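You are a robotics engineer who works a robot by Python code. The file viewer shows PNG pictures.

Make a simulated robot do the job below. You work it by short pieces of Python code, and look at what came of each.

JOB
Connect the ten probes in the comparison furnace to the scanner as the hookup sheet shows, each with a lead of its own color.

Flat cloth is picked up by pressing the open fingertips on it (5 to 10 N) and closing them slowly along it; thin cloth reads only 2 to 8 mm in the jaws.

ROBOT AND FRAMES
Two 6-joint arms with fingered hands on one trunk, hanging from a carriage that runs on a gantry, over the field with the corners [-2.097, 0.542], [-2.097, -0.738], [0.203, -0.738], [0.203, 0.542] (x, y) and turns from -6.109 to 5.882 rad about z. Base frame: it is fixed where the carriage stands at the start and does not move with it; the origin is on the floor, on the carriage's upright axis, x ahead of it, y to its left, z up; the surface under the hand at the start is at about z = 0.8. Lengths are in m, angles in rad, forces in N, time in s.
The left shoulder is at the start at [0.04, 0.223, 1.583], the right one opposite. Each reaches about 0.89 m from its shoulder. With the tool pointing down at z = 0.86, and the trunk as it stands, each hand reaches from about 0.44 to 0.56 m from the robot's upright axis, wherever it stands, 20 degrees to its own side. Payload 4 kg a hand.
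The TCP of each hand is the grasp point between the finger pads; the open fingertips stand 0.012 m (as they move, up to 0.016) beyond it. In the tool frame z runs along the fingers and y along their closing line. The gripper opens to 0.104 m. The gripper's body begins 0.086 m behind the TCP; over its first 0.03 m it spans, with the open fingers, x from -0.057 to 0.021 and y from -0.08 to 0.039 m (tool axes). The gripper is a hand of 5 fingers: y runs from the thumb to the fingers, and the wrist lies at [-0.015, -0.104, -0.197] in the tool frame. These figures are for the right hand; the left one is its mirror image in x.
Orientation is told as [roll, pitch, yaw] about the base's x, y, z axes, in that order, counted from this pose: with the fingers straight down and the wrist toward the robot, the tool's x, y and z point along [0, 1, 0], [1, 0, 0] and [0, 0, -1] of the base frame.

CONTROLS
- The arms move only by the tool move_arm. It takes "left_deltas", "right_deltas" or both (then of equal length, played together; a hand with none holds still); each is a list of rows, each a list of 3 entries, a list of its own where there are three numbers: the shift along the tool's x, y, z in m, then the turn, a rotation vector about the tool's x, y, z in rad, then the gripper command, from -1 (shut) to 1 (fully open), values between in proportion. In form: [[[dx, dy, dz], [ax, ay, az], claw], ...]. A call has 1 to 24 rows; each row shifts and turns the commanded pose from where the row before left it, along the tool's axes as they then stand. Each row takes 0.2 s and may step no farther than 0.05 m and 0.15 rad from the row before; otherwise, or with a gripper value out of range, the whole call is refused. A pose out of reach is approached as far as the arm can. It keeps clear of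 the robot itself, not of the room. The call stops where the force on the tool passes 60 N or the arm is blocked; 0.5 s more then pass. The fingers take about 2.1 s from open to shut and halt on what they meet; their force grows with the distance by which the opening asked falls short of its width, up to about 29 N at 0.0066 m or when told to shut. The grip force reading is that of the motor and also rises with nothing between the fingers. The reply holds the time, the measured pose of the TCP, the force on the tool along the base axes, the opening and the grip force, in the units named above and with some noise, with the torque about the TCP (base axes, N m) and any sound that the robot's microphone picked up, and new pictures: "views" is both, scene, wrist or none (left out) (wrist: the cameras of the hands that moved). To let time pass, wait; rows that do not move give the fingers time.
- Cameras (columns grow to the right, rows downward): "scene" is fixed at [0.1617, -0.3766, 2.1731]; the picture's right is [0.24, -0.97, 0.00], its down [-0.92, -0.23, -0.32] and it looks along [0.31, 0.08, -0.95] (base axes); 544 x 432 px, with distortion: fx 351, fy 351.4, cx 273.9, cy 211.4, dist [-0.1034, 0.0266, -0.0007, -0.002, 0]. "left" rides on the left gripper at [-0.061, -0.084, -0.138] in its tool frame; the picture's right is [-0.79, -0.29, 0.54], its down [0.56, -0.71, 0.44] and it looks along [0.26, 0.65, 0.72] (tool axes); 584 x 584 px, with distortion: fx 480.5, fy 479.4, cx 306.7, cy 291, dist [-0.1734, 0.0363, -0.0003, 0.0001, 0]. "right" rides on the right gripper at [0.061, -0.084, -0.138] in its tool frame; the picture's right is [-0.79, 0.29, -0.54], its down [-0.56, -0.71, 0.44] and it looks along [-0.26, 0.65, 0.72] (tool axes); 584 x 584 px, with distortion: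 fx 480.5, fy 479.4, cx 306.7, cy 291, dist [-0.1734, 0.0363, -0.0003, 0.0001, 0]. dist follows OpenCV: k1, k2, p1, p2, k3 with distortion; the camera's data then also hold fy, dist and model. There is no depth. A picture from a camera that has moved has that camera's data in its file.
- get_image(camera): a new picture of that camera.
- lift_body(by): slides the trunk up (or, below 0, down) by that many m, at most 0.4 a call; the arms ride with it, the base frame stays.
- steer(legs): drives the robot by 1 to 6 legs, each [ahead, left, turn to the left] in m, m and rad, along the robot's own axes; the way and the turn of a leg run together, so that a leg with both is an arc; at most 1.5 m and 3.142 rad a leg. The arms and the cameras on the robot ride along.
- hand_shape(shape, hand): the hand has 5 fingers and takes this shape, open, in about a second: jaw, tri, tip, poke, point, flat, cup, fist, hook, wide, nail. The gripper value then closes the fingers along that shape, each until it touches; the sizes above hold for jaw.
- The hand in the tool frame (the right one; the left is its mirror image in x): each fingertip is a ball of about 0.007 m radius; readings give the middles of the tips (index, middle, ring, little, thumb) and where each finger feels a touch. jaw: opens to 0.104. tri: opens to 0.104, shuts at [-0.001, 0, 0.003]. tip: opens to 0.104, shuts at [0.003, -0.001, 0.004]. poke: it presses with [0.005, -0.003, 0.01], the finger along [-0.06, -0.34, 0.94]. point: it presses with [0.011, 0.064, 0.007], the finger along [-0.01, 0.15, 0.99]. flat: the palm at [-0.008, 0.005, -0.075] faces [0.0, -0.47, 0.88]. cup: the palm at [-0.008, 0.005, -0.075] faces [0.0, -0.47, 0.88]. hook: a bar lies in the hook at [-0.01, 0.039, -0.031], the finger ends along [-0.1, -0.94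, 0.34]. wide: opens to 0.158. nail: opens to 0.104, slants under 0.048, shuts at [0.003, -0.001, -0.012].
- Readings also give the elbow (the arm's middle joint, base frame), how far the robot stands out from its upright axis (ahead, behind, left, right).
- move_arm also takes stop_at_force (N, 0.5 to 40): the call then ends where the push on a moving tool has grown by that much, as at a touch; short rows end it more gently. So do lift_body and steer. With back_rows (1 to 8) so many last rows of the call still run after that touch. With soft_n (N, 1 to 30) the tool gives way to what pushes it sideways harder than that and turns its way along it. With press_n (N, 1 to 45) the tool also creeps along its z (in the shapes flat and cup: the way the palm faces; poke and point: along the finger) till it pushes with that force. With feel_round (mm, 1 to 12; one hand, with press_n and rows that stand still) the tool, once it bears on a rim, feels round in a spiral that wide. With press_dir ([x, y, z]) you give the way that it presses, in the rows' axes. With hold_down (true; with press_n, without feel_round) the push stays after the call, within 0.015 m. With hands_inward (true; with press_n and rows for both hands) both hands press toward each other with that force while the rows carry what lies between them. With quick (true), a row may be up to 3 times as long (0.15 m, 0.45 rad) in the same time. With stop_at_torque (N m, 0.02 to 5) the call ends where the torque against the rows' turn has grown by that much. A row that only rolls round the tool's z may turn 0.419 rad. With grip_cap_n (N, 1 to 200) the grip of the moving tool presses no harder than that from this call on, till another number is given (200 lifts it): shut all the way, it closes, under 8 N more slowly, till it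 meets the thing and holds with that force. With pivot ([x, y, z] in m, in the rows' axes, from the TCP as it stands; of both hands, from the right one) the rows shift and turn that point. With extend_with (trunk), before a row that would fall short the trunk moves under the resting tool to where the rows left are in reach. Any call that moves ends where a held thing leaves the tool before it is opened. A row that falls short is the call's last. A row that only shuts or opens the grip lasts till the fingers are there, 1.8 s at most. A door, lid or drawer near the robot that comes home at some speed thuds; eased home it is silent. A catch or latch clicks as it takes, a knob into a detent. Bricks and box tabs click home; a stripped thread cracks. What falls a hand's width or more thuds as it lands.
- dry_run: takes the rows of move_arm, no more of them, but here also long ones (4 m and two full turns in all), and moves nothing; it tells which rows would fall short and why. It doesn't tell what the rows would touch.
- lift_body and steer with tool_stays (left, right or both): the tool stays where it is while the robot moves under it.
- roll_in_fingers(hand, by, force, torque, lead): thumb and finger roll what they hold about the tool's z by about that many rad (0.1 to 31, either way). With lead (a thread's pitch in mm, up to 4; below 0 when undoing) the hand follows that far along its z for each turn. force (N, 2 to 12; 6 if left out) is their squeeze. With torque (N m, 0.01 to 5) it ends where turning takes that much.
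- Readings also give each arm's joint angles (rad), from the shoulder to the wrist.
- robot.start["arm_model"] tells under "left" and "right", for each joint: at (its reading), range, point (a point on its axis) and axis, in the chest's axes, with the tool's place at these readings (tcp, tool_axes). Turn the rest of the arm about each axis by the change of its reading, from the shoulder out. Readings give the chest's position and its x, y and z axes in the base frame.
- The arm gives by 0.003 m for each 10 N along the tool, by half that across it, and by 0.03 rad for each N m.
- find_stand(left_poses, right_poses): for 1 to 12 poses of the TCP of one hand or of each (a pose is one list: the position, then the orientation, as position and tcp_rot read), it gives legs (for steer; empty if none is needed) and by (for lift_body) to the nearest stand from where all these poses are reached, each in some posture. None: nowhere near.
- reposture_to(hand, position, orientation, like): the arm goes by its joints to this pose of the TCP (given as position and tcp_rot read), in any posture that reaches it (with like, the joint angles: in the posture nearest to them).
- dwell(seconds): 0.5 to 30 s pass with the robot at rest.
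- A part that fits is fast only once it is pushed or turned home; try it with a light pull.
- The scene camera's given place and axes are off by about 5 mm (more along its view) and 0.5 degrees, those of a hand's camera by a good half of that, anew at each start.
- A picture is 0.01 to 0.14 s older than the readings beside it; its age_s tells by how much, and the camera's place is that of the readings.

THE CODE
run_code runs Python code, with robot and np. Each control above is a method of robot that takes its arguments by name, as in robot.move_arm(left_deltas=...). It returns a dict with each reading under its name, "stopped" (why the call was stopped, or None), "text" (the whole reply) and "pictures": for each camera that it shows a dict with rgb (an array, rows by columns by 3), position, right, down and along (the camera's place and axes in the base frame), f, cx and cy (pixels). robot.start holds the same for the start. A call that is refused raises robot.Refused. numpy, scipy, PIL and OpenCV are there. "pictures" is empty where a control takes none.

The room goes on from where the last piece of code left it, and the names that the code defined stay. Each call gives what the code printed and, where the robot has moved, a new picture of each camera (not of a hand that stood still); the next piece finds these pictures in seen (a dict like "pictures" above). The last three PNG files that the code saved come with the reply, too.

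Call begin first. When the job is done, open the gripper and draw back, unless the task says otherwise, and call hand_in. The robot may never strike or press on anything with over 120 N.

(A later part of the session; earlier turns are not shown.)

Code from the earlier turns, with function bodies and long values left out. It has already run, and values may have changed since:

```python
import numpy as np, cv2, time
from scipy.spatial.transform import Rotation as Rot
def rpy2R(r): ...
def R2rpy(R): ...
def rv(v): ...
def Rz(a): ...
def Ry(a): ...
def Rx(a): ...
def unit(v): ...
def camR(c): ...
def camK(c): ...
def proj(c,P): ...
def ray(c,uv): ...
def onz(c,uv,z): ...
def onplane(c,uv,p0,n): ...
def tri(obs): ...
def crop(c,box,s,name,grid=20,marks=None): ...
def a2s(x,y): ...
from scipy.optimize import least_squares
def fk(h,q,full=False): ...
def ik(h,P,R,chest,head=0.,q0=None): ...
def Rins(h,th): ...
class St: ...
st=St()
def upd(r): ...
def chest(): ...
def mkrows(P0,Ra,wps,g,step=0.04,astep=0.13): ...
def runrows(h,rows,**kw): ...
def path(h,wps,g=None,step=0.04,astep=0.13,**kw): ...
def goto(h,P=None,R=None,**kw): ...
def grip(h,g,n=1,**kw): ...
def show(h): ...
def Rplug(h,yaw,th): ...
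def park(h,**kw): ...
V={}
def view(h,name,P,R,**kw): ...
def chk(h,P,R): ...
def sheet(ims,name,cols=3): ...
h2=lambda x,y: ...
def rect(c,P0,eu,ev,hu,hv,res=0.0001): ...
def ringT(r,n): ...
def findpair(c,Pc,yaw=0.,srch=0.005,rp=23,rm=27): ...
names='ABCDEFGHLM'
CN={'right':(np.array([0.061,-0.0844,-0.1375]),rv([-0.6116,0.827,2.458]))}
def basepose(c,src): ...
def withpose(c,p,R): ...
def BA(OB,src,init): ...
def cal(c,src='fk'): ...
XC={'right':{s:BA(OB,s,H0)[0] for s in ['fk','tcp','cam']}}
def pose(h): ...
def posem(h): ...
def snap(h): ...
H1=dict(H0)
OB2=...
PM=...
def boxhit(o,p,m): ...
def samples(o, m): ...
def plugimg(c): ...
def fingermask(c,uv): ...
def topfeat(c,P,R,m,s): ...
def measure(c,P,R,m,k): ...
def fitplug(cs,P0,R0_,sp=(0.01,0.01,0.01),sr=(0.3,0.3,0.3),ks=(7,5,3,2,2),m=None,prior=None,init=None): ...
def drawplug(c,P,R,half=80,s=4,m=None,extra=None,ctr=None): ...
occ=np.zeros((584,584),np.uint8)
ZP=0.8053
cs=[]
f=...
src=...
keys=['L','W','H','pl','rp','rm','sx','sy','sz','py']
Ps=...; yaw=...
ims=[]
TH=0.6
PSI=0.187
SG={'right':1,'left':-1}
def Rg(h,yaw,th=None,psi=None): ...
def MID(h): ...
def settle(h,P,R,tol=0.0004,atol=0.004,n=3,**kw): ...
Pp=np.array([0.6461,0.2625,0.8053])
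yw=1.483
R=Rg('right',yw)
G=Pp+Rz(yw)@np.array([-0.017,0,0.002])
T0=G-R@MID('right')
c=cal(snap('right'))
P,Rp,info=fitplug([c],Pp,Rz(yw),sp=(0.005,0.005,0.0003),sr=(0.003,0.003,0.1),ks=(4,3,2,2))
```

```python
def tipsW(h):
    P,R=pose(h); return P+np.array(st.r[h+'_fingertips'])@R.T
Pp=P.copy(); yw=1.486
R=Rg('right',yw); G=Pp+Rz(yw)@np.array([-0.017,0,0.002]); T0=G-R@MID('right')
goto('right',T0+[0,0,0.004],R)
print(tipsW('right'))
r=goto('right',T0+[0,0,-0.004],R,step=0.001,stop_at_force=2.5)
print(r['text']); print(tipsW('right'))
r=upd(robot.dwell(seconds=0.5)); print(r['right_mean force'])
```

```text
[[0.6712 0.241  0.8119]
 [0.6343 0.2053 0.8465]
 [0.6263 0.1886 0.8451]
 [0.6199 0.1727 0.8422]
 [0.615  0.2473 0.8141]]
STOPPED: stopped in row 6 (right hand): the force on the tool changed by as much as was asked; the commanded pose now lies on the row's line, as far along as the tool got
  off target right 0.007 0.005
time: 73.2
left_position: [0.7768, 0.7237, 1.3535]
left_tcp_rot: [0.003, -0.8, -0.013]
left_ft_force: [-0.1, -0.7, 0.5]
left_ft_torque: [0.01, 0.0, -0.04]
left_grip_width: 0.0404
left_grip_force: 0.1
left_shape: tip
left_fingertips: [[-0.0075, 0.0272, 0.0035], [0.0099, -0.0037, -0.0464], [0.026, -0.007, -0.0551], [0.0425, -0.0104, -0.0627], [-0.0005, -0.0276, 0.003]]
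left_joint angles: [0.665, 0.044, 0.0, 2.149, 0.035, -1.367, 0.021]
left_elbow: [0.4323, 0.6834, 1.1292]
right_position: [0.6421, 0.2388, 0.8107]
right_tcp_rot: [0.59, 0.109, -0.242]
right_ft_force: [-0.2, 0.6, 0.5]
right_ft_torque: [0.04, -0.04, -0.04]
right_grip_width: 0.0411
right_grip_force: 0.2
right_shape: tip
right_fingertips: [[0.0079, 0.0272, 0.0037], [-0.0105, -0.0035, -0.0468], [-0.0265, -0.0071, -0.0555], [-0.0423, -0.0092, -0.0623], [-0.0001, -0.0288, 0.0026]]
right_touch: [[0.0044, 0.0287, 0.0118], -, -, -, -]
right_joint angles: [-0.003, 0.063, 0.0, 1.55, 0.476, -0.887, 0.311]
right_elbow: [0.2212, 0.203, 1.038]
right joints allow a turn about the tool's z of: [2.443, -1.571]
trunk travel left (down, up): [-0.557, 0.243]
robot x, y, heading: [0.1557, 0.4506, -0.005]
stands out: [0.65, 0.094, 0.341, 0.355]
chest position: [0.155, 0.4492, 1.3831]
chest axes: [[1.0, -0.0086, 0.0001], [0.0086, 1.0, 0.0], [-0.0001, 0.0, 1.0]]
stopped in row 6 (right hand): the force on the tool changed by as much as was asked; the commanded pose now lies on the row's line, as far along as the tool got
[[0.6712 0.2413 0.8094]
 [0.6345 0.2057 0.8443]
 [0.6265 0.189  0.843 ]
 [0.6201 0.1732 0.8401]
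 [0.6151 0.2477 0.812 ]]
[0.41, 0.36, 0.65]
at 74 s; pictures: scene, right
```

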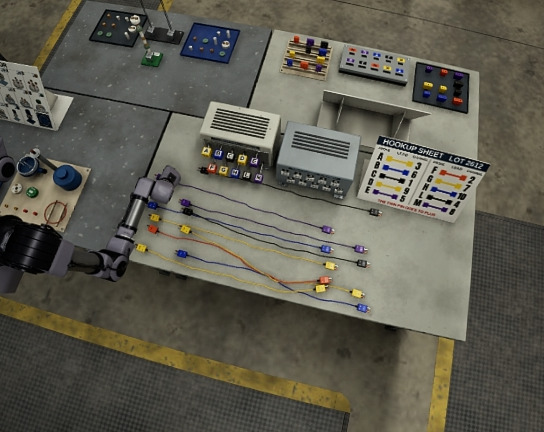

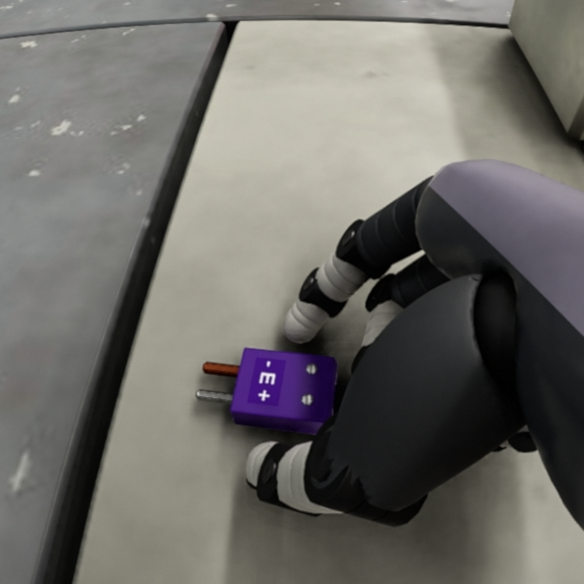

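```python
def hand(h):
    r=st.r; print('w',r[h+'_grip_width'],'gf',r[h+'_grip_force'],'tips',[r[h+'_fingertips'][i] for i in (0,4)],'touch',r.get(h+'_touch'),'F',r[h+'_ft_force'])
pre=cal(snap('right')); pre['occ']=occ
P,Rp,info=fitplug([pre],Pp,Rz(yw),sp=(0.005,0.005,0.0003),sr=(0.003,0.003,0.1),ks=(4,3,2,2)); print(P,Rot.from_matrix(Rp).as_euler('xyz'),info['inl'])
Ppre,Rpre=P,Rp
print(proj(pre,tipsW('right')[[0,4]]))
grip('right',-1,3,grip_cap_n=8); hand('right')
grip('right',-1,3,grip_cap_n=200); hand('right')
c1=cal(snap('right'))
P0_,R0_=pose('right'); print(P0_)
goto('right',P0_+[0,0,0.03],step=0.008); hand('right')
c2=cal(snap('right'))
sheet([crop(c,(180,300,380,500),3,None) for c in (pre,c1,c2)],'a.png')
```

```text
[0.6464 0.2627 0.8055] [ 0.0004 -0.0001  1.4943] 0.6883116883116883
[[300.3045 324.3748]
 [271.2901 466.0854]]
w 0.024 gf 3.8 tips [[0.0069, 0.0157, 0.004], [-0.0001, -0.0194, 0.0031]] touch [[0.0058, 0.0116, 0.0038], None, None, None, [0.0011, -0.0142, 0.0033]] F [-0.6, 0.1, -0.5]
w 0.0202 gf 13.2 tips [[0.0069, 0.0157, 0.004], [-0.0004, -0.0177, 0.0029]] touch [[0.0062, 0.0126, 0.0037], None, None, None, [-0.0002, -0.0136, 0.0031]] F [0.2, 0.1, 0.6]
[0.6422 0.2392 0.8103]
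w 0.0206 gf 12.7 tips [[0.0069, 0.0157, 0.004], [-0.0009, -0.018, 0.0017]] touch [[0.0067, 0.0122, 0.0036], None, None, None, [-0.0003, -0.0129, 0.0035]] F [-0.5, -0.1, 0.0]
at 78 s; pictures: scene, right, a.png
```

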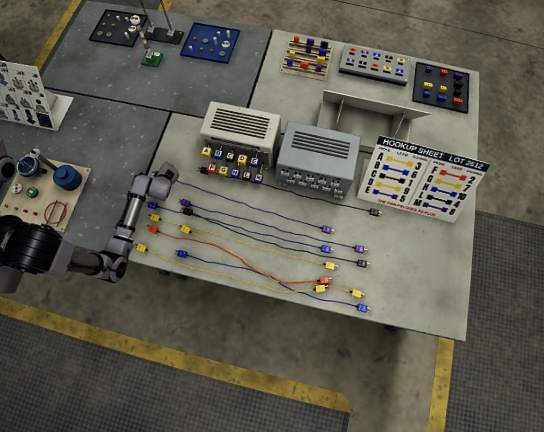

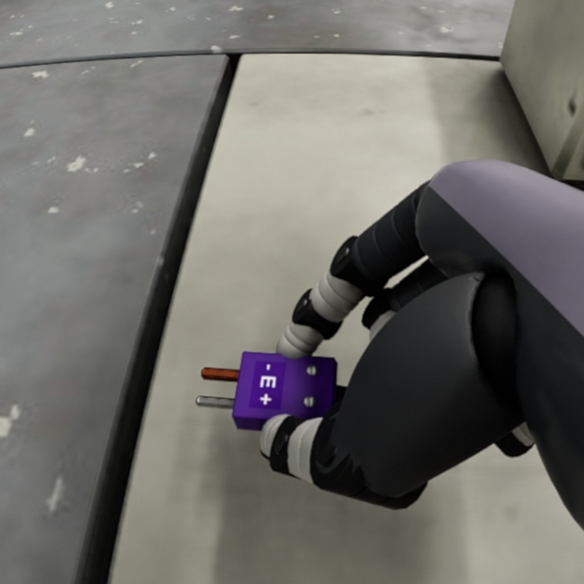

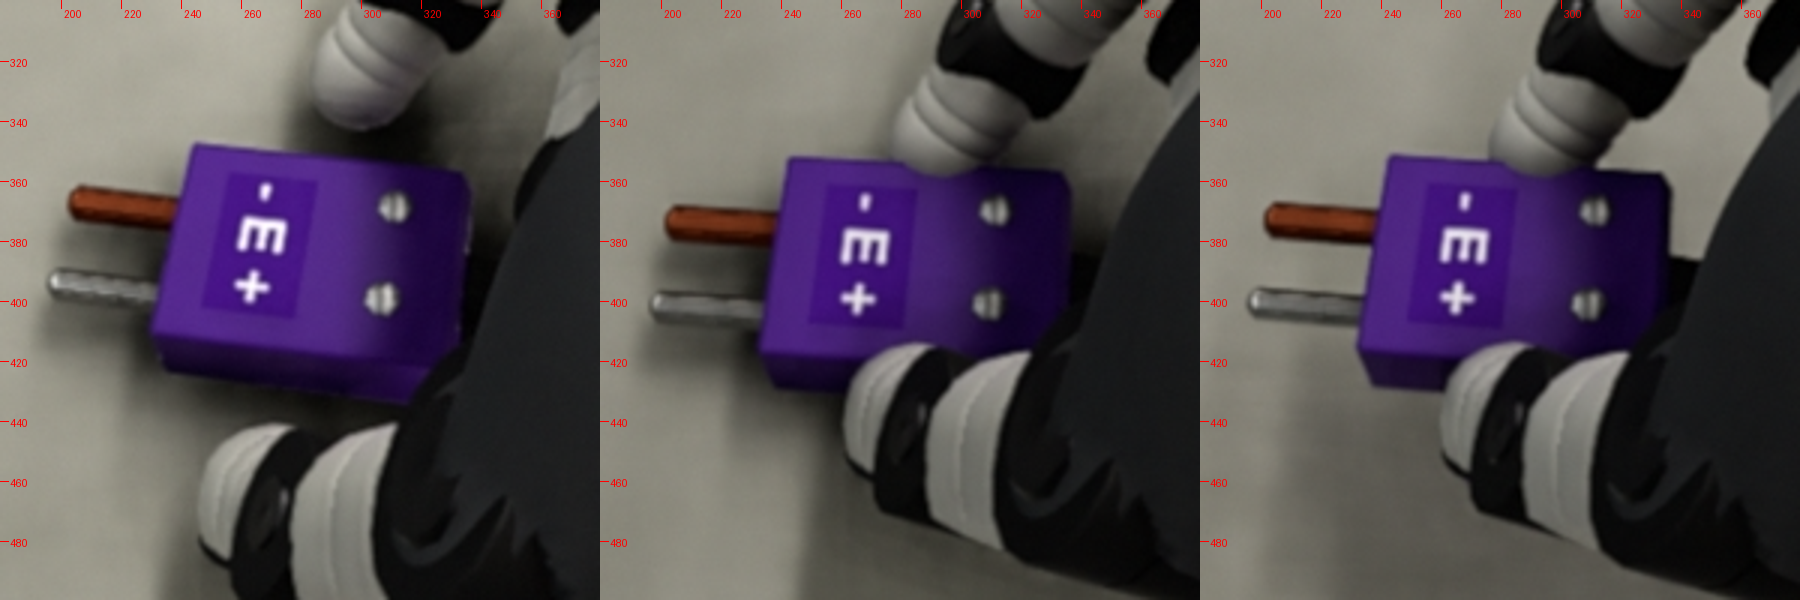

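```python
occg=np.zeros((584,584),np.uint8)
cv2.fillPoly(occg,[np.array([(256,440),(262,420),(280,410),(322,412),(334,402),(345,380),(365,330),(360,300),(330,335),(312,356),(295,362),(276,354),(273,340),(295,300),(340,240),(430,170),(470,155),(583,180),(583,583),(560,583),(525,455),(440,470),(420,510),(390,515),(300,485),(265,470)])],1)
OCC={'right':(occ,occg),'left':(occ[:,::-1].copy(),occg[:,::-1].copy())}
def intool(c,P,R): return c['Rf'].T@(P-c['Pf']),c['Rf'].T@R
def inworld(c,p,r): return c['Pf']+c['Rf']@p,c['Rf']@r
p0,r0=intool(pre,np.array([Ppre[0],Ppre[1],0.8055]),Rz(1.488))
ims=[]
for c in (c1,c2):
    c['occ']=occg
    Pi,Ri=inworld(c,p0,r0)
    P,Rp,info=fitplug([c],Pi,Ri,sp=(0.002,0.002,0.0007),sr=(0.03,0.03,0.1),ks=(6,4,3,2,2))
    print(Ri.T@(P-Pi),Rot.from_matrix(Ri.T@Rp).as_rotvec(),info['inl'],info['n'])
    print(' touch in plug',[Rp.T@(c['Pf']+c['Rf']@np.array(t)-P) for t in st.r['right_touch'] if t is not None])
    ims.append(drawplug(c,P,Rp))
ph,rh=intool(c2,P,Rp)
def toolfor(Pw,Rw,ph,rh):
    R=Rw@rh.T; return np.array(Pw)-R@ph,R
SOCK={}
for i,n in enumerate('ABCDE'): SOCK[n]=np.array([0.7433,0.0536-0.05*i,0.9040])
for i,n in enumerate('FGHLM'): SOCK[n]=np.array([0.7035,0.0287-0.05*i,0.8438])
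wps=[toolfor([0.645,0.2,0.90],Rz(1.45),ph,rh),toolfor([0.645,0.05,0.93],Rz(1.0),ph,rh),toolfor([0.65,-0.1,0.91],Rz(0.4),ph,rh),toolfor(SOCK['M']+[-0.045,0,0.02],Rz(0),ph,rh)]
for w in wps: print(chk('right',*w))
path('right',wps,step=0.02,astep=0.08); hand('right')
sheet(ims,'a.png',2)
```

```text
[-0.0007  0.0023  0.0008] [ 0.0097 -0.0056  0.0659] 0.8727272727272727 55
 touch in plug [array([-0.0181, -0.0125,  0.0044]), array([-0.0181,  0.0135,  0.0031])]
[-0.0005  0.0022  0.0009] [ 0.0134 -0.0134  0.0556] 0.9661016949152542 59
 touch in plug [array([-0.018 , -0.0126,  0.0045]), array([-0.0184,  0.0135,  0.0031])]
(np.float64(0.0), np.float64(0.64), array([-0.06,  0.24,  0.  ,  1.85,  0.48, -1.05,  0.58]))
(np.float64(0.0), np.float64(0.64), array([-0.19,  0.57,  0.  ,  1.87,  0.34, -0.89,  1.24]))
(np.float64(0.0), np.float64(0.91), array([-0.13,  0.63,  0.  ,  1.6 ,  0.02, -0.93,  1.85]))
(np.float64(0.0), np.float64(0.86), array([ 0.09,  0.51,  0.  ,  1.22, -0.21, -0.97,  2.14]))
w 0.0205 gf 12.5 tips [[0.0072, 0.0144, 0.0041], [0.0002, -0.0184, 0.0023]] touch [[0.006, 0.0112, 0.0039], None, None, None, [0.0009, -0.0127, 0.0033]] F [-0.6, -0.4, -0.1]
at 84 s; pictures: scene, right, a.png
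```

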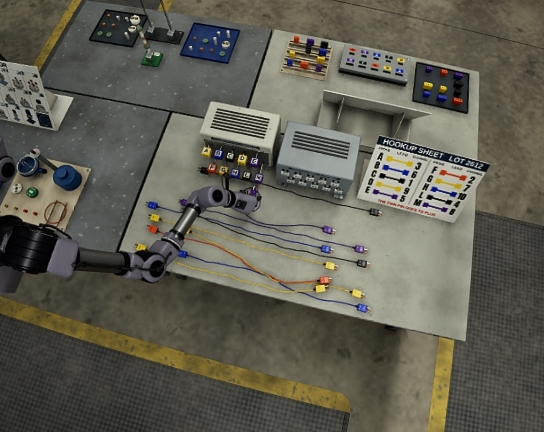

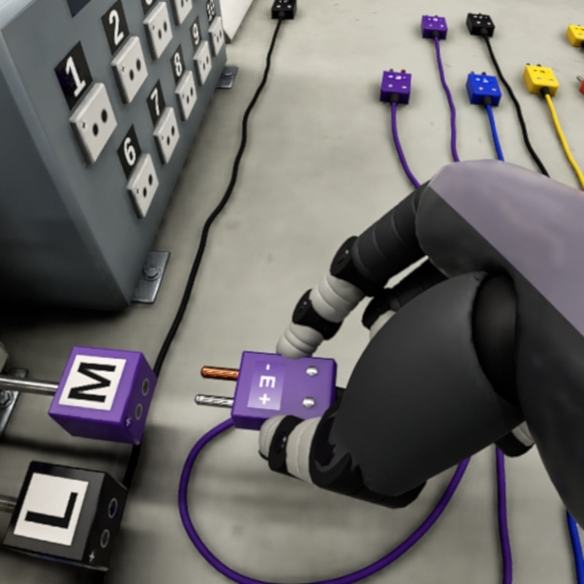

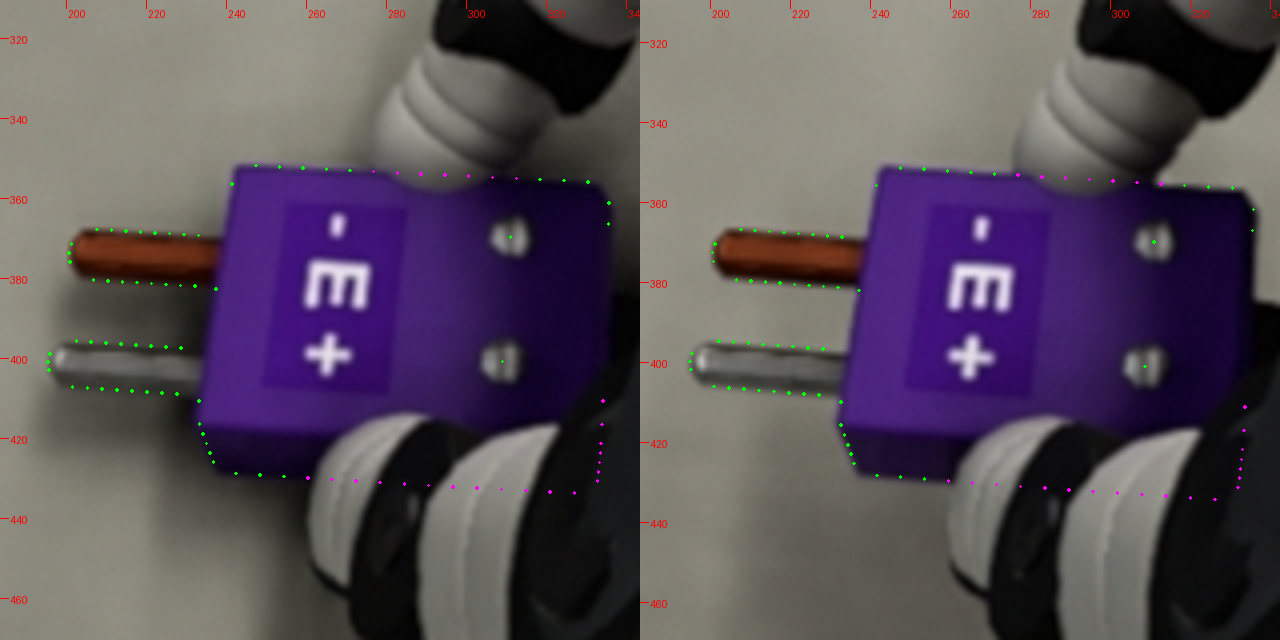

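```python
def refit(h,ph,rh,sp=(0.002,0.002,0.0007),sr=(0.03,0.04,0.1),ks=(4,3,2,2)):
    c=cal(snap(h)); c['occ']=OCC[h][1]
    Pi,Ri=inworld(c,ph,rh)
    P,Rp,info=fitplug([c],Pi,Ri,sp=sp,sr=sr,ks=ks)
    print(' inhand d',(Ri.T@(P-Pi)*1000).round(1),np.degrees(Rot.from_matrix(Ri.T@Rp).as_rotvec()).round(1),'inl %.2f'%info['inl'],info['n'])
    return c,P,Rp
def ring(S,yaw=0,x=0):
    a=np.linspace(0,2*np.pi,16,endpoint=False)
    return [S+Rz(yaw)@np.array([x,y+r*np.cos(t),r*np.sin(t)]) for y,r in ((0.00556,0.003),(-0.00556,0.0034)) for t in a]
c,P,Rp=refit('right',ph,rh)
for n in 'ML':
    o,im=findpair(c,SOCK[n]); print(n,[(u[0]-proj(c,SOCK[n]+[0,s*0.00556,0])).round(1) for u,s in zip(o,(1,-1))],[round(u[1],1) for u in o])
T,R=toolfor(SOCK['M']+[-0.023,0,0],Rz(0),ph,rh)
goto('right',T,R,step=0.01); settle('right',T,R)
c,P,Rp=refit('right',ph,rh); print(P-SOCK['M'],Rot.from_matrix(Rp).as_rotvec())
drawplug(c,P,Rp,half=130,s=4,extra=ring(SOCK['M'])+ring(SOCK['L']),ctr=P+[0.01,0.01,0]).save('a.png')
```

```text
inhand d [0.2 0.1 0.7] [ 0.4 -0.5 -1.1] inl 0.90 59
M [array([-0.8, -1.9]), array([-0.5, -1.6])] [1.5, 1.6]
L [array([-2.8, -1.8]), array([-2.3, -1.9])] [2.1, 2.6]
 inhand d [0.1 0.  0.4] [ 0.2 -0.  -0.9] inl 0.90 59
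[-0.0218  0.0004  0.0019] [-0.0006 -0.0076 -0.0135]
at 86 s; pictures: scene, right, a.png
```

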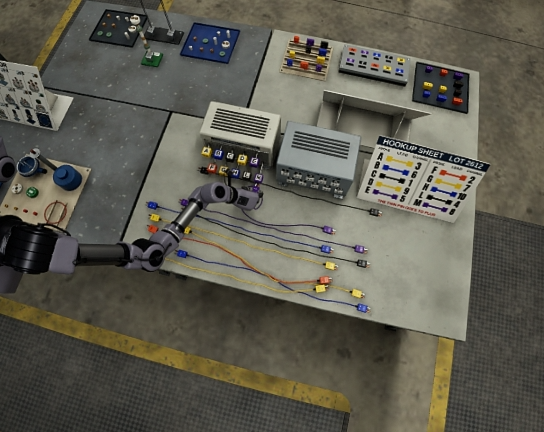

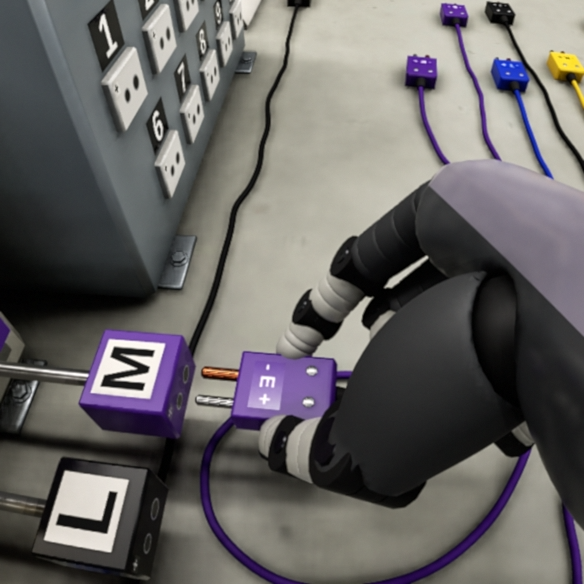

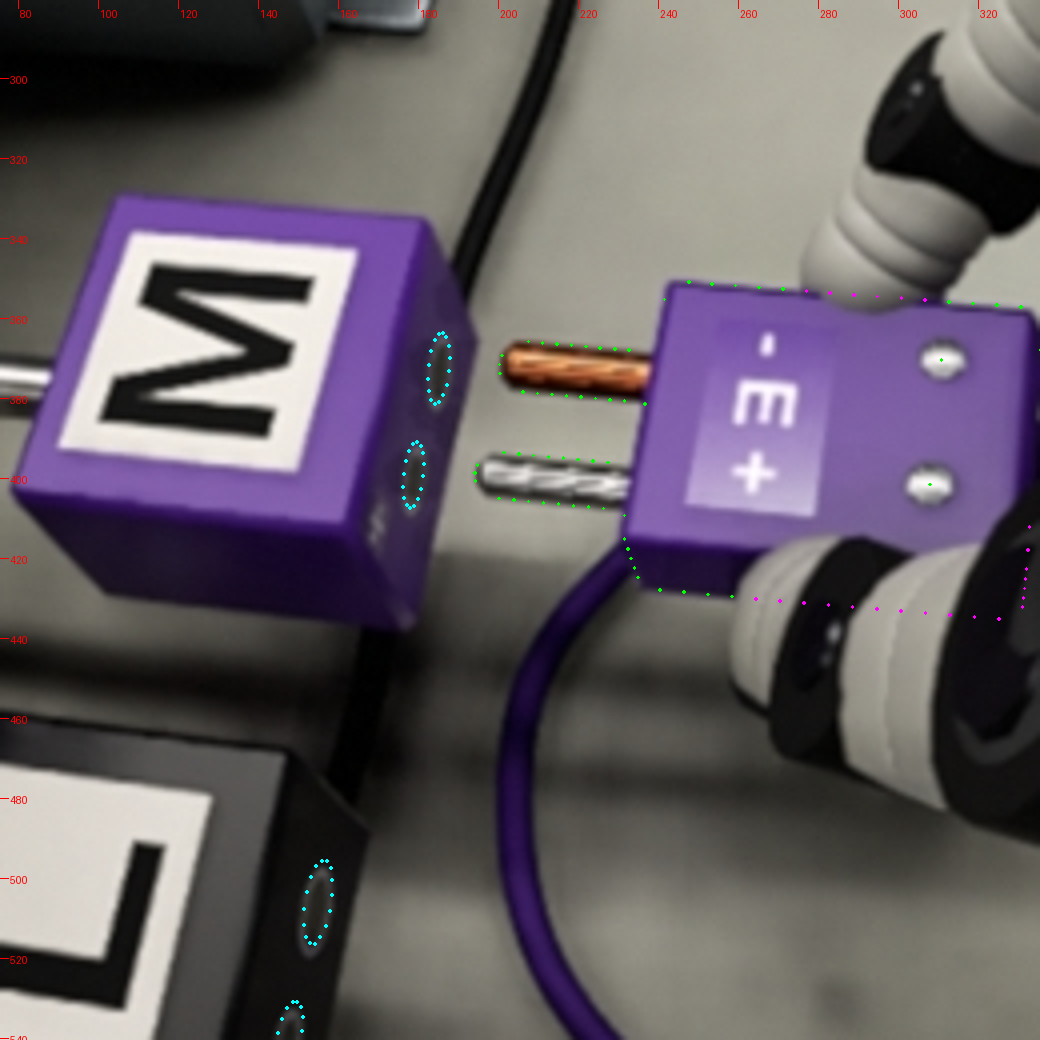

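```python
ph,rh=intool(c,P,Rp)
T,R=toolfor(SOCK['M']+[-0.021,0,0],Rz(0),ph,rh)
def err(h,T,R):
    p,r=pose(h); return ((p-T)*1000).round(1),np.degrees(Rot.from_matrix(r@R.T).as_rotvec()).round(2)
for i in range(6):
    print(err('right',T,R),st.r['right_joint angles'],(posem('right')[0]-T).round(4))
    goto('right',T,R)
    print('   ',err('right',T,R)); upd(robot.dwell(seconds=0.5))
```

```text
(array([-0.8,  0.7,  1.7]), array([-0.03, -0.43, -0.77])) [0.194, 0.456, 0.0, 1.04, -0.288, -0.876, 2.143] [-0.0007  0.0009  0.0016]
    (array([-0.3, -0.8, -0.1]), array([-0.21,  0.04, -0.23]))
(array([-0.7, -0.8, -0.2]), array([-0.21,  0.13, -0.3 ])) [0.201, 0.456, 0.0, 1.025, -0.288, -0.869, 2.129] [-0.0004  0.0003  0.0004]
    (array([-0.1,  1.7, -0.3]), array([0.38, 0.25, 0.18]))
(array([-0.1,  1.7, -0.3]), array([0.38, 0.25, 0.18])) [0.199, 0.457, 0.0, 1.035, -0.269, -0.873, 2.112] [0.0018 0.0017 0.0014]
    (array([-0.7,  0.5, -0.5]), array([-0.1 ,  0.18,  0.24]))
(array([-0.9, -0.8,  0.3]), array([-0.22,  0.18,  0.22])) [0.197, 0.459, 0.0, 1.031, -0.281, -0.866, 2.119] [-0.0001 -0.0002  0.0006]
    (array([-0. , -0.8, -0.8]), array([-0.05, -0.3 , -0.35]))
(array([ 0.6, -0.6, -0.1]), array([-0.06, -0.4 , -0.3 ])) [0.201, 0.456, 0.0, 1.023, -0.288, -0.86, 2.136] [ 0.0008  0.0002 -0.0007]
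    (array([ 0.4,  0.4, -0.3]), array([0.18, 0.04, 0.09]))
(array([ 0.4,  0.4, -0.3]), array([0.18, 0.04, 0.09])) [0.201, 0.457, 0.0, 1.028, -0.276, -0.866, 2.119] [-0.      0.0005  0.0002]
    (array([ 0.4,  0.4, -0.3]), array([0.18, 0.04, 0.09]))
at 92 s; pictures: scene
```

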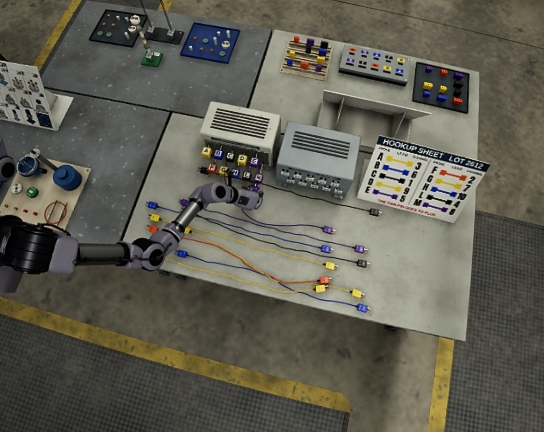

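```python
lib6=r'''
st.est={}
def meas(h):
    p,r=fk(h,st.r[h+'_joint angles']); ch,hd=chest(); R1=Rz(hd)@r; u,s,vt=np.linalg.svd(R1); R1=u@vt; P1=ch+Rz(hd)@p
    P2,R2=posem(h); P2=P2-BIAS[h]
    return (P1+P2)/2, R1@rv(0.5*Rot.from_matrix(R1.T@R2).as_rotvec())
BIAS={'right':np.array([0,0.0004,0.0007]),'left':np.zeros(3)}
def reset(h):
    P,R=meas(h); st.est[h]=[P,R,0.5**2]
def kupd(h):
    P,R,v=st.est[h]; Pm,Rm=meas(h); w=Rot.from_matrix(R.T@Rm).as_rotvec()
    if np.linalg.norm(Pm-P)>0.003 or np.linalg.norm(w)>0.02: return reset(h)
    K=v/(v+0.25); st.est[h]=[P+K*(Pm-P),R@rv(K*w),v*(1-K)]
def pose(h):
    if h not in st.est: reset(h)
    return st.est[h][0].copy(),st.est[h][1].copy()
def runrows(h,rows,**kw):
    for i in range(0,len(rows),24):
        rr=rows[i:i+24]; P,R=pose(h); v=st.est[h][2]; d=0
        r=upd(robot.move_arm(**{h+'_deltas':rr},**kw))
        for a,b,g in rr:
            P=P+R@np.array(a); R=R@rv(b); d+=np.linalg.norm(a)+0.1*np.linalg.norm(b)
        if r['stopped'] or any(k in kw for k in ('press_n','soft_n','pivot')): reset(h)
        else:
            st.est[h]=[P,R,v+0.1**2+min(d*10,1.0)**2]; kupd(h)
        if r['stopped']: break
    return r
def steer(legs,**kw):
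    r=upd(robot.steer(legs=legs,**kw)); st.est={}; return r
def lift(by,**kw):
    r=upd(robot.lift_body(by=by,**kw)); st.est={}; return r
def wait(s=0.5): return upd(robot.dwell(seconds=s))
def cal(c,src='est'):
    if src!='est':
        p,R=basepose(c,src); x=XC[c['h']][src]; return withpose(c,p+R@x[:3],R@rv(x[3:6]))
    pc,Rc=CE[c['h']]; return withpose(c,c['Pf']+c['Rf']@pc,c['Rf']@Rc)
def shiftto(c,S,uv):
    d=ray(c,uv); o=c['position']; return o+d*np.dot(S-o,d)
def locate(c,S,yaw=0.,srch=0.004):
    o,im=findpair(c,S,yaw,srch); uv=(o[0][0]+o[1][0])/2
    mid=(proj(c,S+Rz(yaw)@[0,0.00556,0])+proj(c,S+Rz(yaw)@[0,-0.00556,0]))/2
    S2=shiftto(c,S,proj(c,S)+uv-mid)
    return S2,min(o[0][1],o[1][1])
'''
open('lib6.py','w').write(lib6); exec(lib6)
# fused hand-eye
def basepose(c,src):
    pc,Rc=CN[c['h']]
    if src=='cam': return np.array(c['position']),camR(c)
    p,r=fk(c['h'],c['q']); ch,hd=c['chest']; P1=ch+Rz(hd)@p; R1=Rz(hd)@r; u,s,vt=np.linalg.svd(R1); R1=u@vt
    if src=='tcp': P,R=c['P'],c['R']
    elif src=='fk': P,R=P1,R1
    else: P=(P1+c['P']-BIAS[c['h']])/2; R=R1@rv(0.5*Rot.from_matrix(R1.T@c['R']).as_rotvec())
    return P+R@pc,R@Rc
x,Hs=BA(OB2,'avg',H1)
for n in names: print('  ',n,(Hs[n+'+']+Hs[n+'-'])/2-SOCK[n])
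print(Hs['sm'],Hs['tm'])
old=XC['right']['fk']; XC['right']['avg']=x
pc,Rc=CN['right']; CE={'right':(pc+Rc@x[:3],Rc@rv(x[3:]))}
print(CE['right'][0],pc+Rc@old[:3])
c,P,Rp=refit('right',ph,rh)
S2,sc=locate(c,SOCK['M']); print(S2-SOCK['M'],sc,P-S2,Rot.from_matrix(Rp).as_rotvec())
drawplug(c,P,Rp,half=110,s=4,extra=ring(S2),ctr=P+[0.01,0.0,0]).save('a.png')
```

```text
avg rms 0.4907429739830701 [ 0.     -0.0005  0.002   0.0001  0.      0.0031] [0.0003 0.0002 0.0002 0.0009 0.001  0.0008]
   A [-0.0002  0.0001  0.0004]
   B [-0.0001  0.0003  0.0003]
   C [0.0001 0.0002 0.0001]
   D [ 0.0001  0.0001 -0.    ]
   E [ 0.0001  0.0001 -0.0004]
   F [-0.0001  0.0003  0.0005]
   G [0.     0.0004 0.0003]
   H [ 0.0001  0.0003 -0.0001]
   L [ 0.      0.0004 -0.0004]
   M [ 0.0001  0.0004 -0.0009]
[0.6499 0.2359 0.8124] [0.6518 0.2763 0.8066]
[ 0.0607 -0.0827 -0.1363] [ 0.0614 -0.0835 -0.1362]
 inhand d [-0.1  0.1  0. ] [0.3 0.1 0.1] inl 0.92 59
[-0.0008  0.0002 -0.0004] 0.8327442407608032 [-0.0201  0.0002  0.    ] [0.0076 0.0018 0.0017]
at 92 s; pictures: a.png
```

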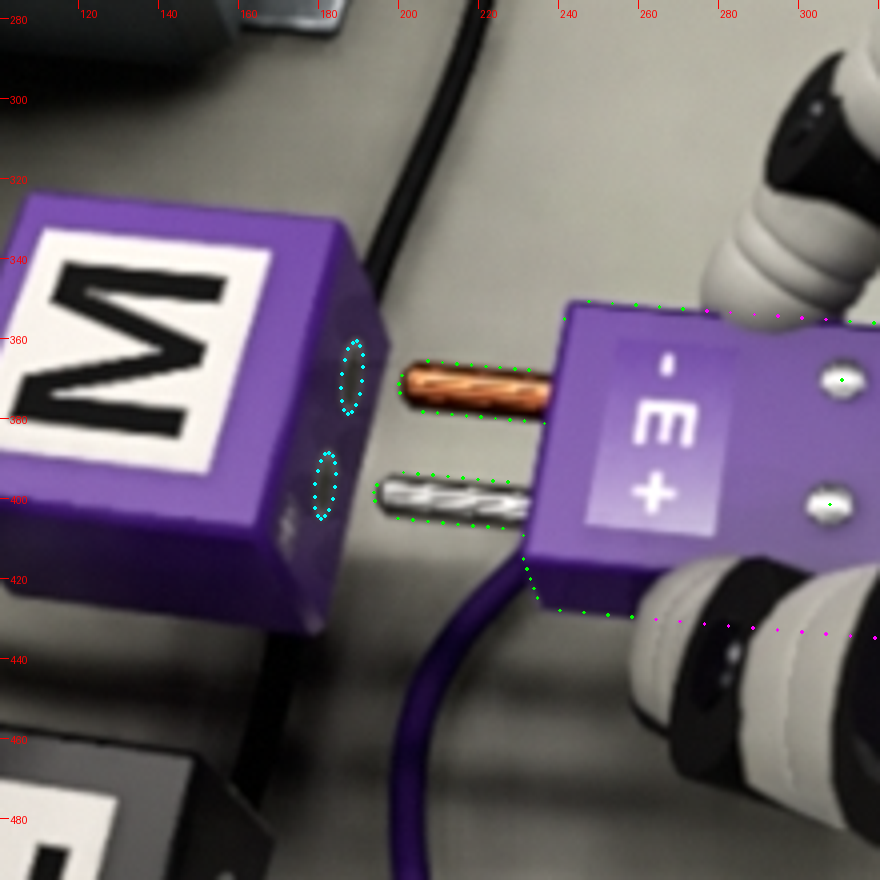

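```python
ph,rh=intool(c,P,Rp); Scur=S2
def shift(h,d,step=0.04,g=None,**kw):
    P,R=pose(h)
    if g is not None: st.g[h]=g
    return runrows(h,mkrows(P,R,[(P+np.array(d),R)],st.g[h],step),**kw)
def plugnow(h,ph,rh):
    P,R=pose(h); return P+R@ph,R@rh
r=shift('right',[0.010,-0.0002,0],step=0.001,stop_at_force=4)
print(plugnow('right',ph,rh)[0]-Scur); hand('right'); print(wait()['right_mean force'])
c,P,Rp=refit('right',ph,rh); print(P-Scur)
drawplug(c,P,Rp,half=110,s=4,extra=ring(Scur),ctr=P+[0.01,0.0,0]).save('a.png')
```

```text
[-0.0111  0.0004 -0.0001]
w 0.0204 gf 12.8 tips [[0.0072, 0.0144, 0.0041], [0.0002, -0.0184, 0.0023]] touch [[0.0054, 0.0123, 0.0053], None, None, None, [0.0022, -0.0133, 0.0031]] F [-2.1, 0.6, 0.4]
[-1.62, 0.3, 0.12]
 inhand d [ 0.3 -0.3  1.1] [ 1.1 -2.5 -0.8] inl 0.86 58
[-0.0107  0.0001  0.001 ]
at 95 s; pictures: scene, right, a.png
```

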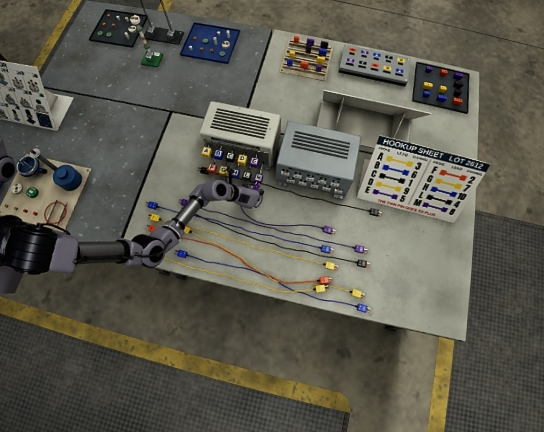

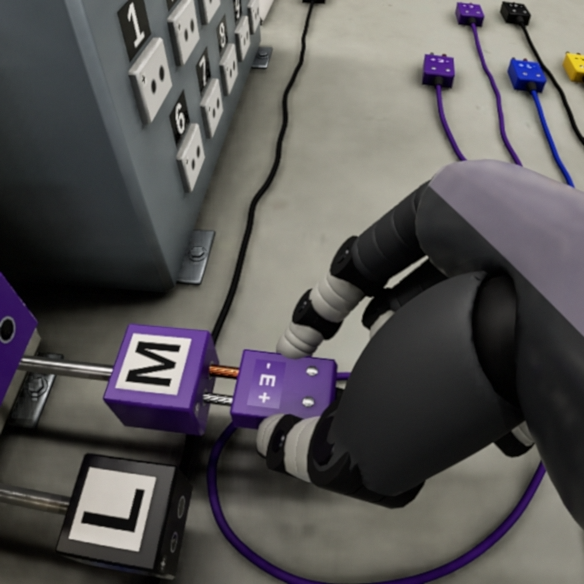

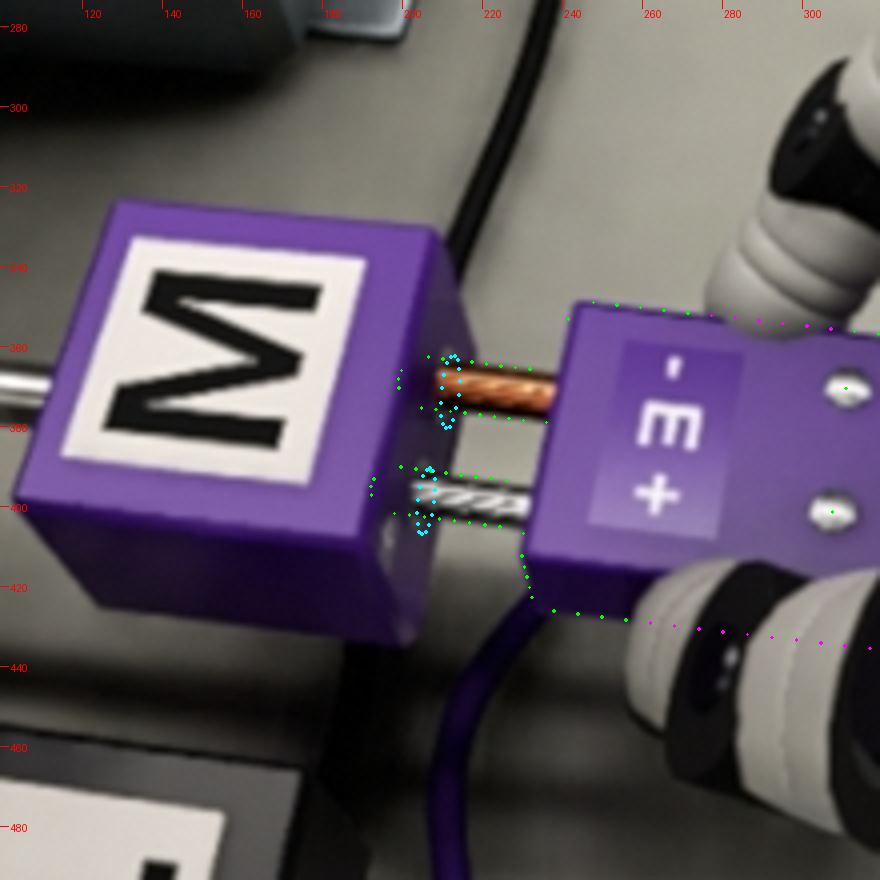

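```python
shift('right',[0,0,0.001])
for i in range(7):
    r=shift('right',[0.002,0,0],step=0.001,stop_at_force=10)
    f=wait()['right_mean force']
    print((plugnow('right',ph,rh)[0]-Scur).round(4),f,st.r['right_grip_force'], [l for l in r['text'].split('\n') if 'sound' in l or 'click' in l])
    if r['stopped'] or f[0]<-11: break
c,P,Rp=refit('right',ph,rh); print(P-Scur); hand('right')
drawplug(c,P,Rp,half=110,s=4,extra=ring(Scur),ctr=P+[0.01,0.0,0]).save('a.png')
```

```text
[-0.0091  0.0003  0.0011] [-1.77, -0.46, 0.26] 25.0 []
[-0.0075  0.0003  0.0011] [-3.23, -0.81, 0.41] 28.8 []
[-0.0058  0.0002  0.001 ] [-2.99, -0.27, 0.46] 29.3 []
[-0.0042  0.0003  0.0009] [-4.73, -0.18, 0.72] 28.9 []
[-0.0026  0.0002  0.001 ] [-6.48, 0.42, 1.23] 29.6 []
[-0.0044  0.0001 -0.0002] [-9.89, 0.92, 3.54] 29.0 []
[-0.0025  0.0004  0.0005] [-11.18, 0.72, 2.26] 29.2 []
 inhand d [-1.3 -0.4  0.4] [ 1.1 -0.4  1.4] inl 0.74 35
[-0.0038 -0.      0.0008]
w 0.0174 gf 29.2 tips [[0.0066, 0.0164, 0.0041], [-0.0004, -0.0172, 0.0021]] touch [[0.006, 0.0122, 0.0042], None, None, None, [-0.0007, -0.0126, 0.0022]] F [-11.3, 0.9, 1.8]
at 105 s; pictures: scene, right, a.png
```

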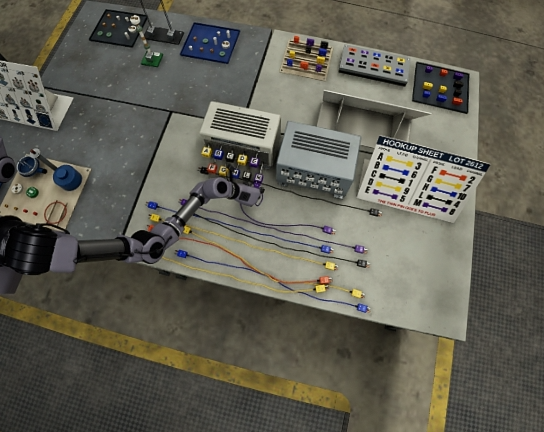

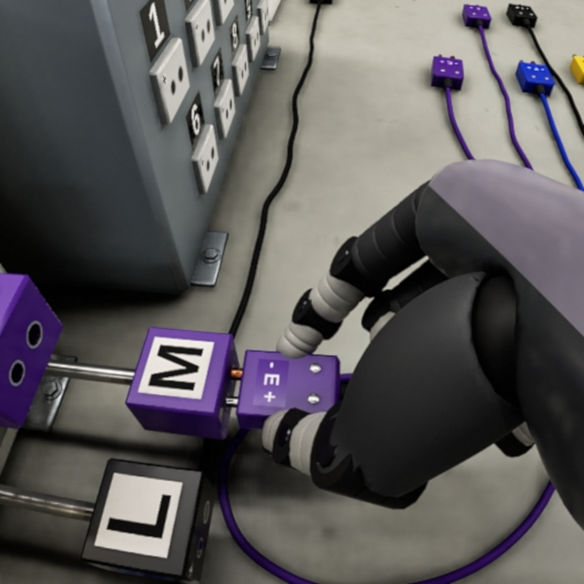

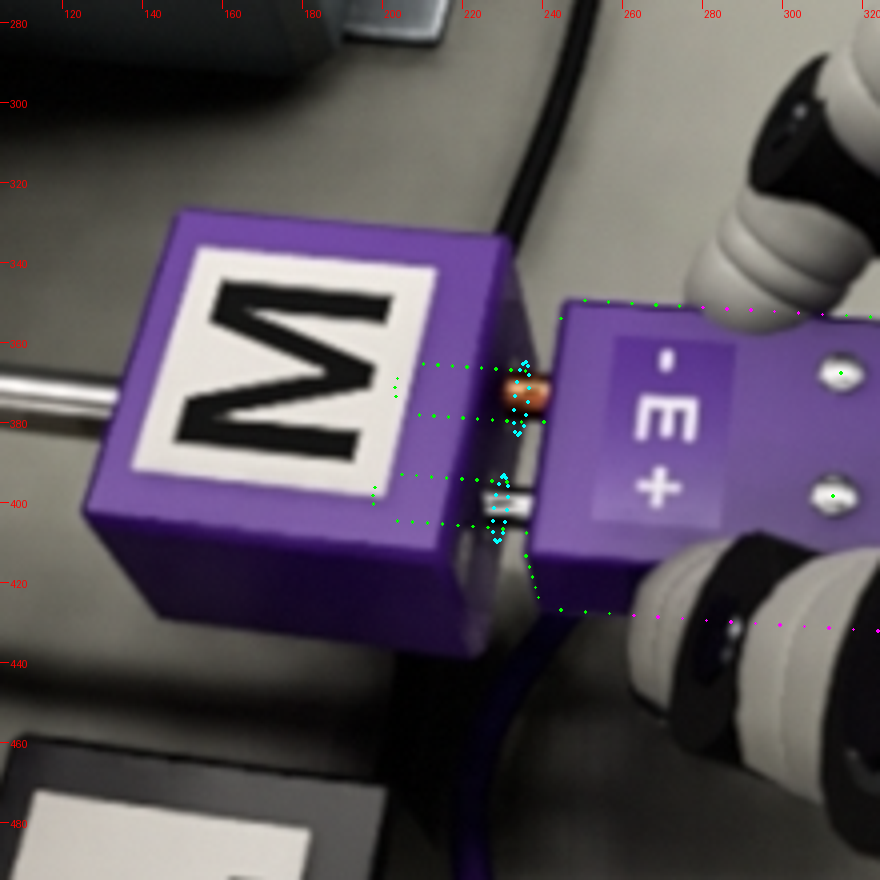

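```python
def extra(r):
    keep=[l for l in r['text'].split('\n') if not l.startswith(('time','left','right','trunk','robot x','stands','chest','stopped in row'))]
    return keep
ims=[]
for i in range(7):
    r=shift('right',[0.002,0,0],step=0.001,stop_at_force=10)
    w=wait(); f=w['right_mean force']
    print((meas('right')[0]+meas('right')[1]@ph-Scur).round(4),f,st.r['right_grip_force'],extra(r),extra(w))
    ims.append(crop(snap('right'),(190,320,350,450),3,None))
    if r['stopped'] or f[0]<-20: break
sheet(ims,'a.png',4); hand('right')
```

```text
[-0.0019  0.0002  0.0007] [-14.27, 2.17, 3.86] 28.7 [] []
heard snap
[0.0017 0.0005 0.0018] [-11.84, 2.38, 3.73] 28.8 ['heard: snap'] []
[0.002  0.0003 0.0006] [-15.61, 3.37, 5.19] 28.9 [] []
[ 0.0042 -0.0003  0.001 ] [-14.33, 1.41, 5.38] 29.2 [] []
[ 0.0052 -0.0001  0.0014] [-15.61, 3.0, 6.7] 29.0 [] []
[ 0.0065 -0.0009  0.0007] [-18.09, 3.63, 8.76] 29.6 [] []
[ 0.0075 -0.0003  0.0018] [-20.07, 3.74, 9.5] 28.6 [] []
w 0.0182 gf 28.6 tips [[0.0068, 0.0154, 0.0041], [-0.0061, -0.0167, 0.0008]] touch [[0.0062, 0.0109, 0.0037], None, None, None, [-0.0054, -0.0126, 0.0012]] F [-20.3, 4.0, 10.7]
at 114 s; pictures: scene, right, a.png
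```

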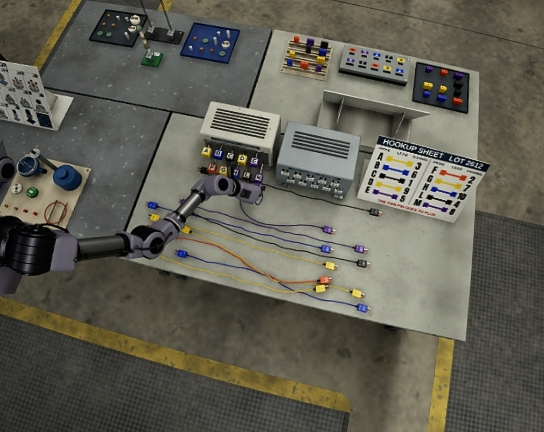

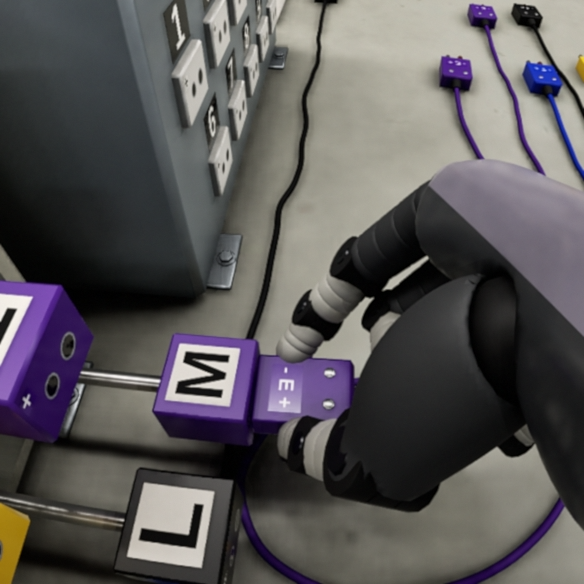

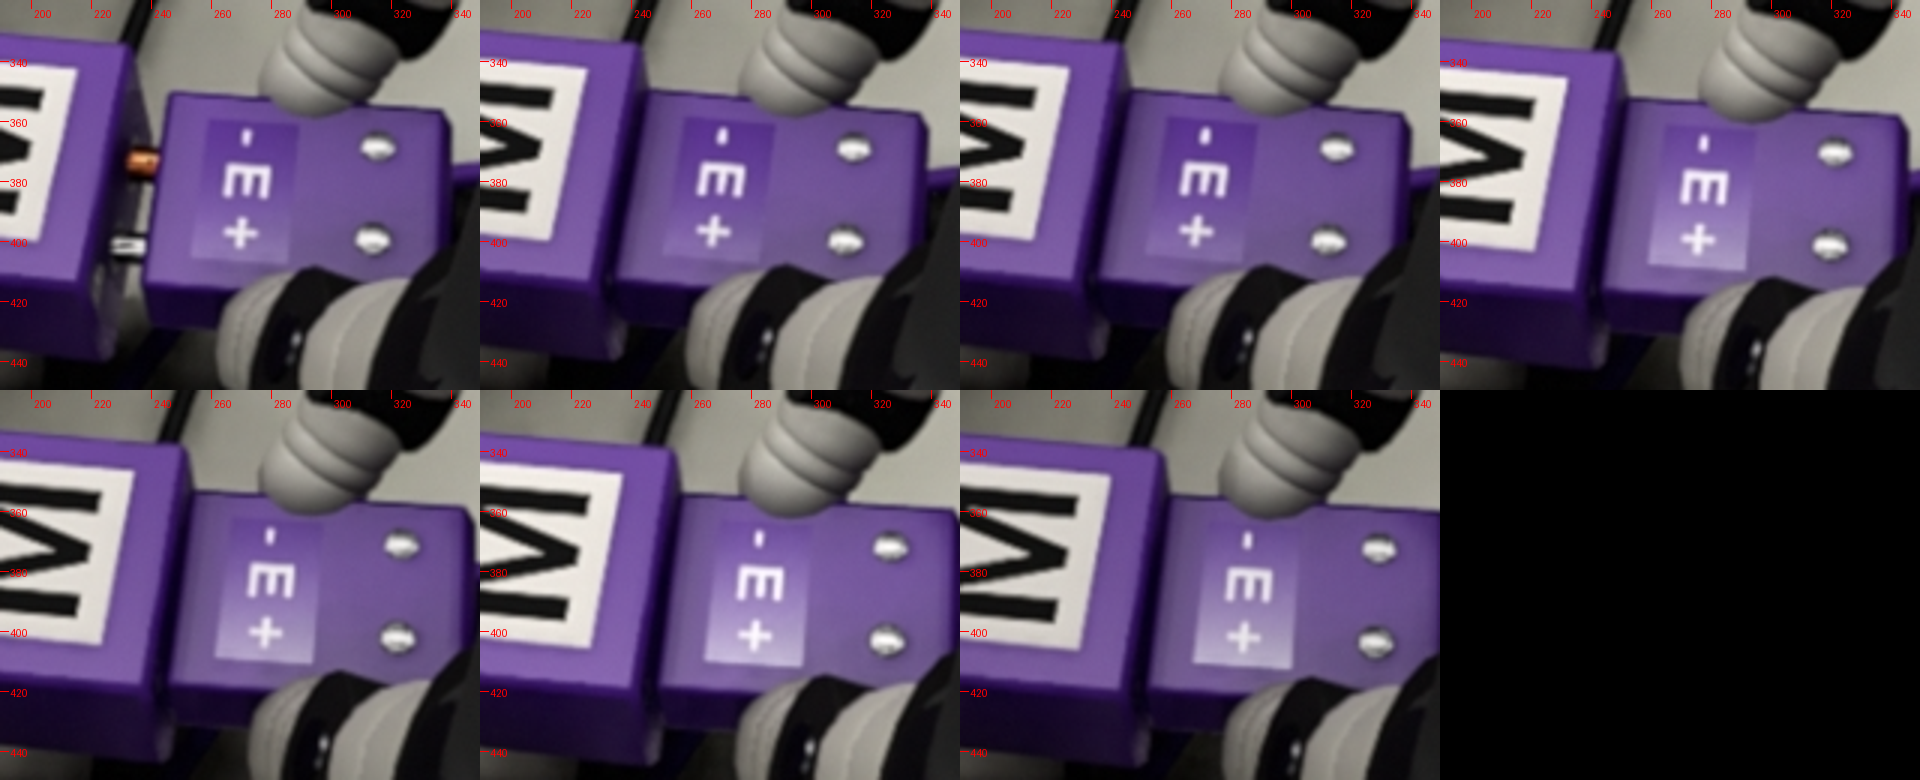

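```python
for i in range(6):
    shift('right',[-0.002,0,0.0003]); f=wait()['right_mean force']; print(f)
    if f[0]>2.5: break
a=crop(snap('right'),(190,320,350,450),3,None)
grip('right',-0.25,2); hand('right')
shift('right',[-0.003,0,0.02],step=0.005); hand('right')
shift('right',[-0.03,0,0.03],step=0.02)
c=cal(snap('right')); c['occ']=occ
P,Rp,info=fitplug([c],SOCK['M'],np.eye(3),sp=(0.002,0.002,0.0005),sr=(0.01,0.01,0.01),ks=(4,3,2,2)); print(P-SOCK['M'])
sheet([drawplug(c,P,Rp,half=80,s=4),a],'a.png',2)
```

```text
[-16.77, 2.35, 7.55]
[-13.74, 1.59, 5.62]
[-10.81, -0.71, 3.54]
[-6.7, -1.59, 0.22]
[-4.37, -0.84, 0.55]
[-1.3, -2.59, -0.87]
w 0.0392 gf 0.1 tips [[0.0082, 0.0262, 0.0039], [0.0002, -0.0277, 0.0035]] touch None F [0.1, 0.7, 0.5]
w 0.0392 gf 0.0 tips [[0.0082, 0.0262, 0.0039], [0.0002, -0.0277, 0.0035]] touch None F [0.6, -0.1, 0.3]
[-0.0008 -0.0006 -0.    ]
at 123 s; pictures: scene, right, a.png
```

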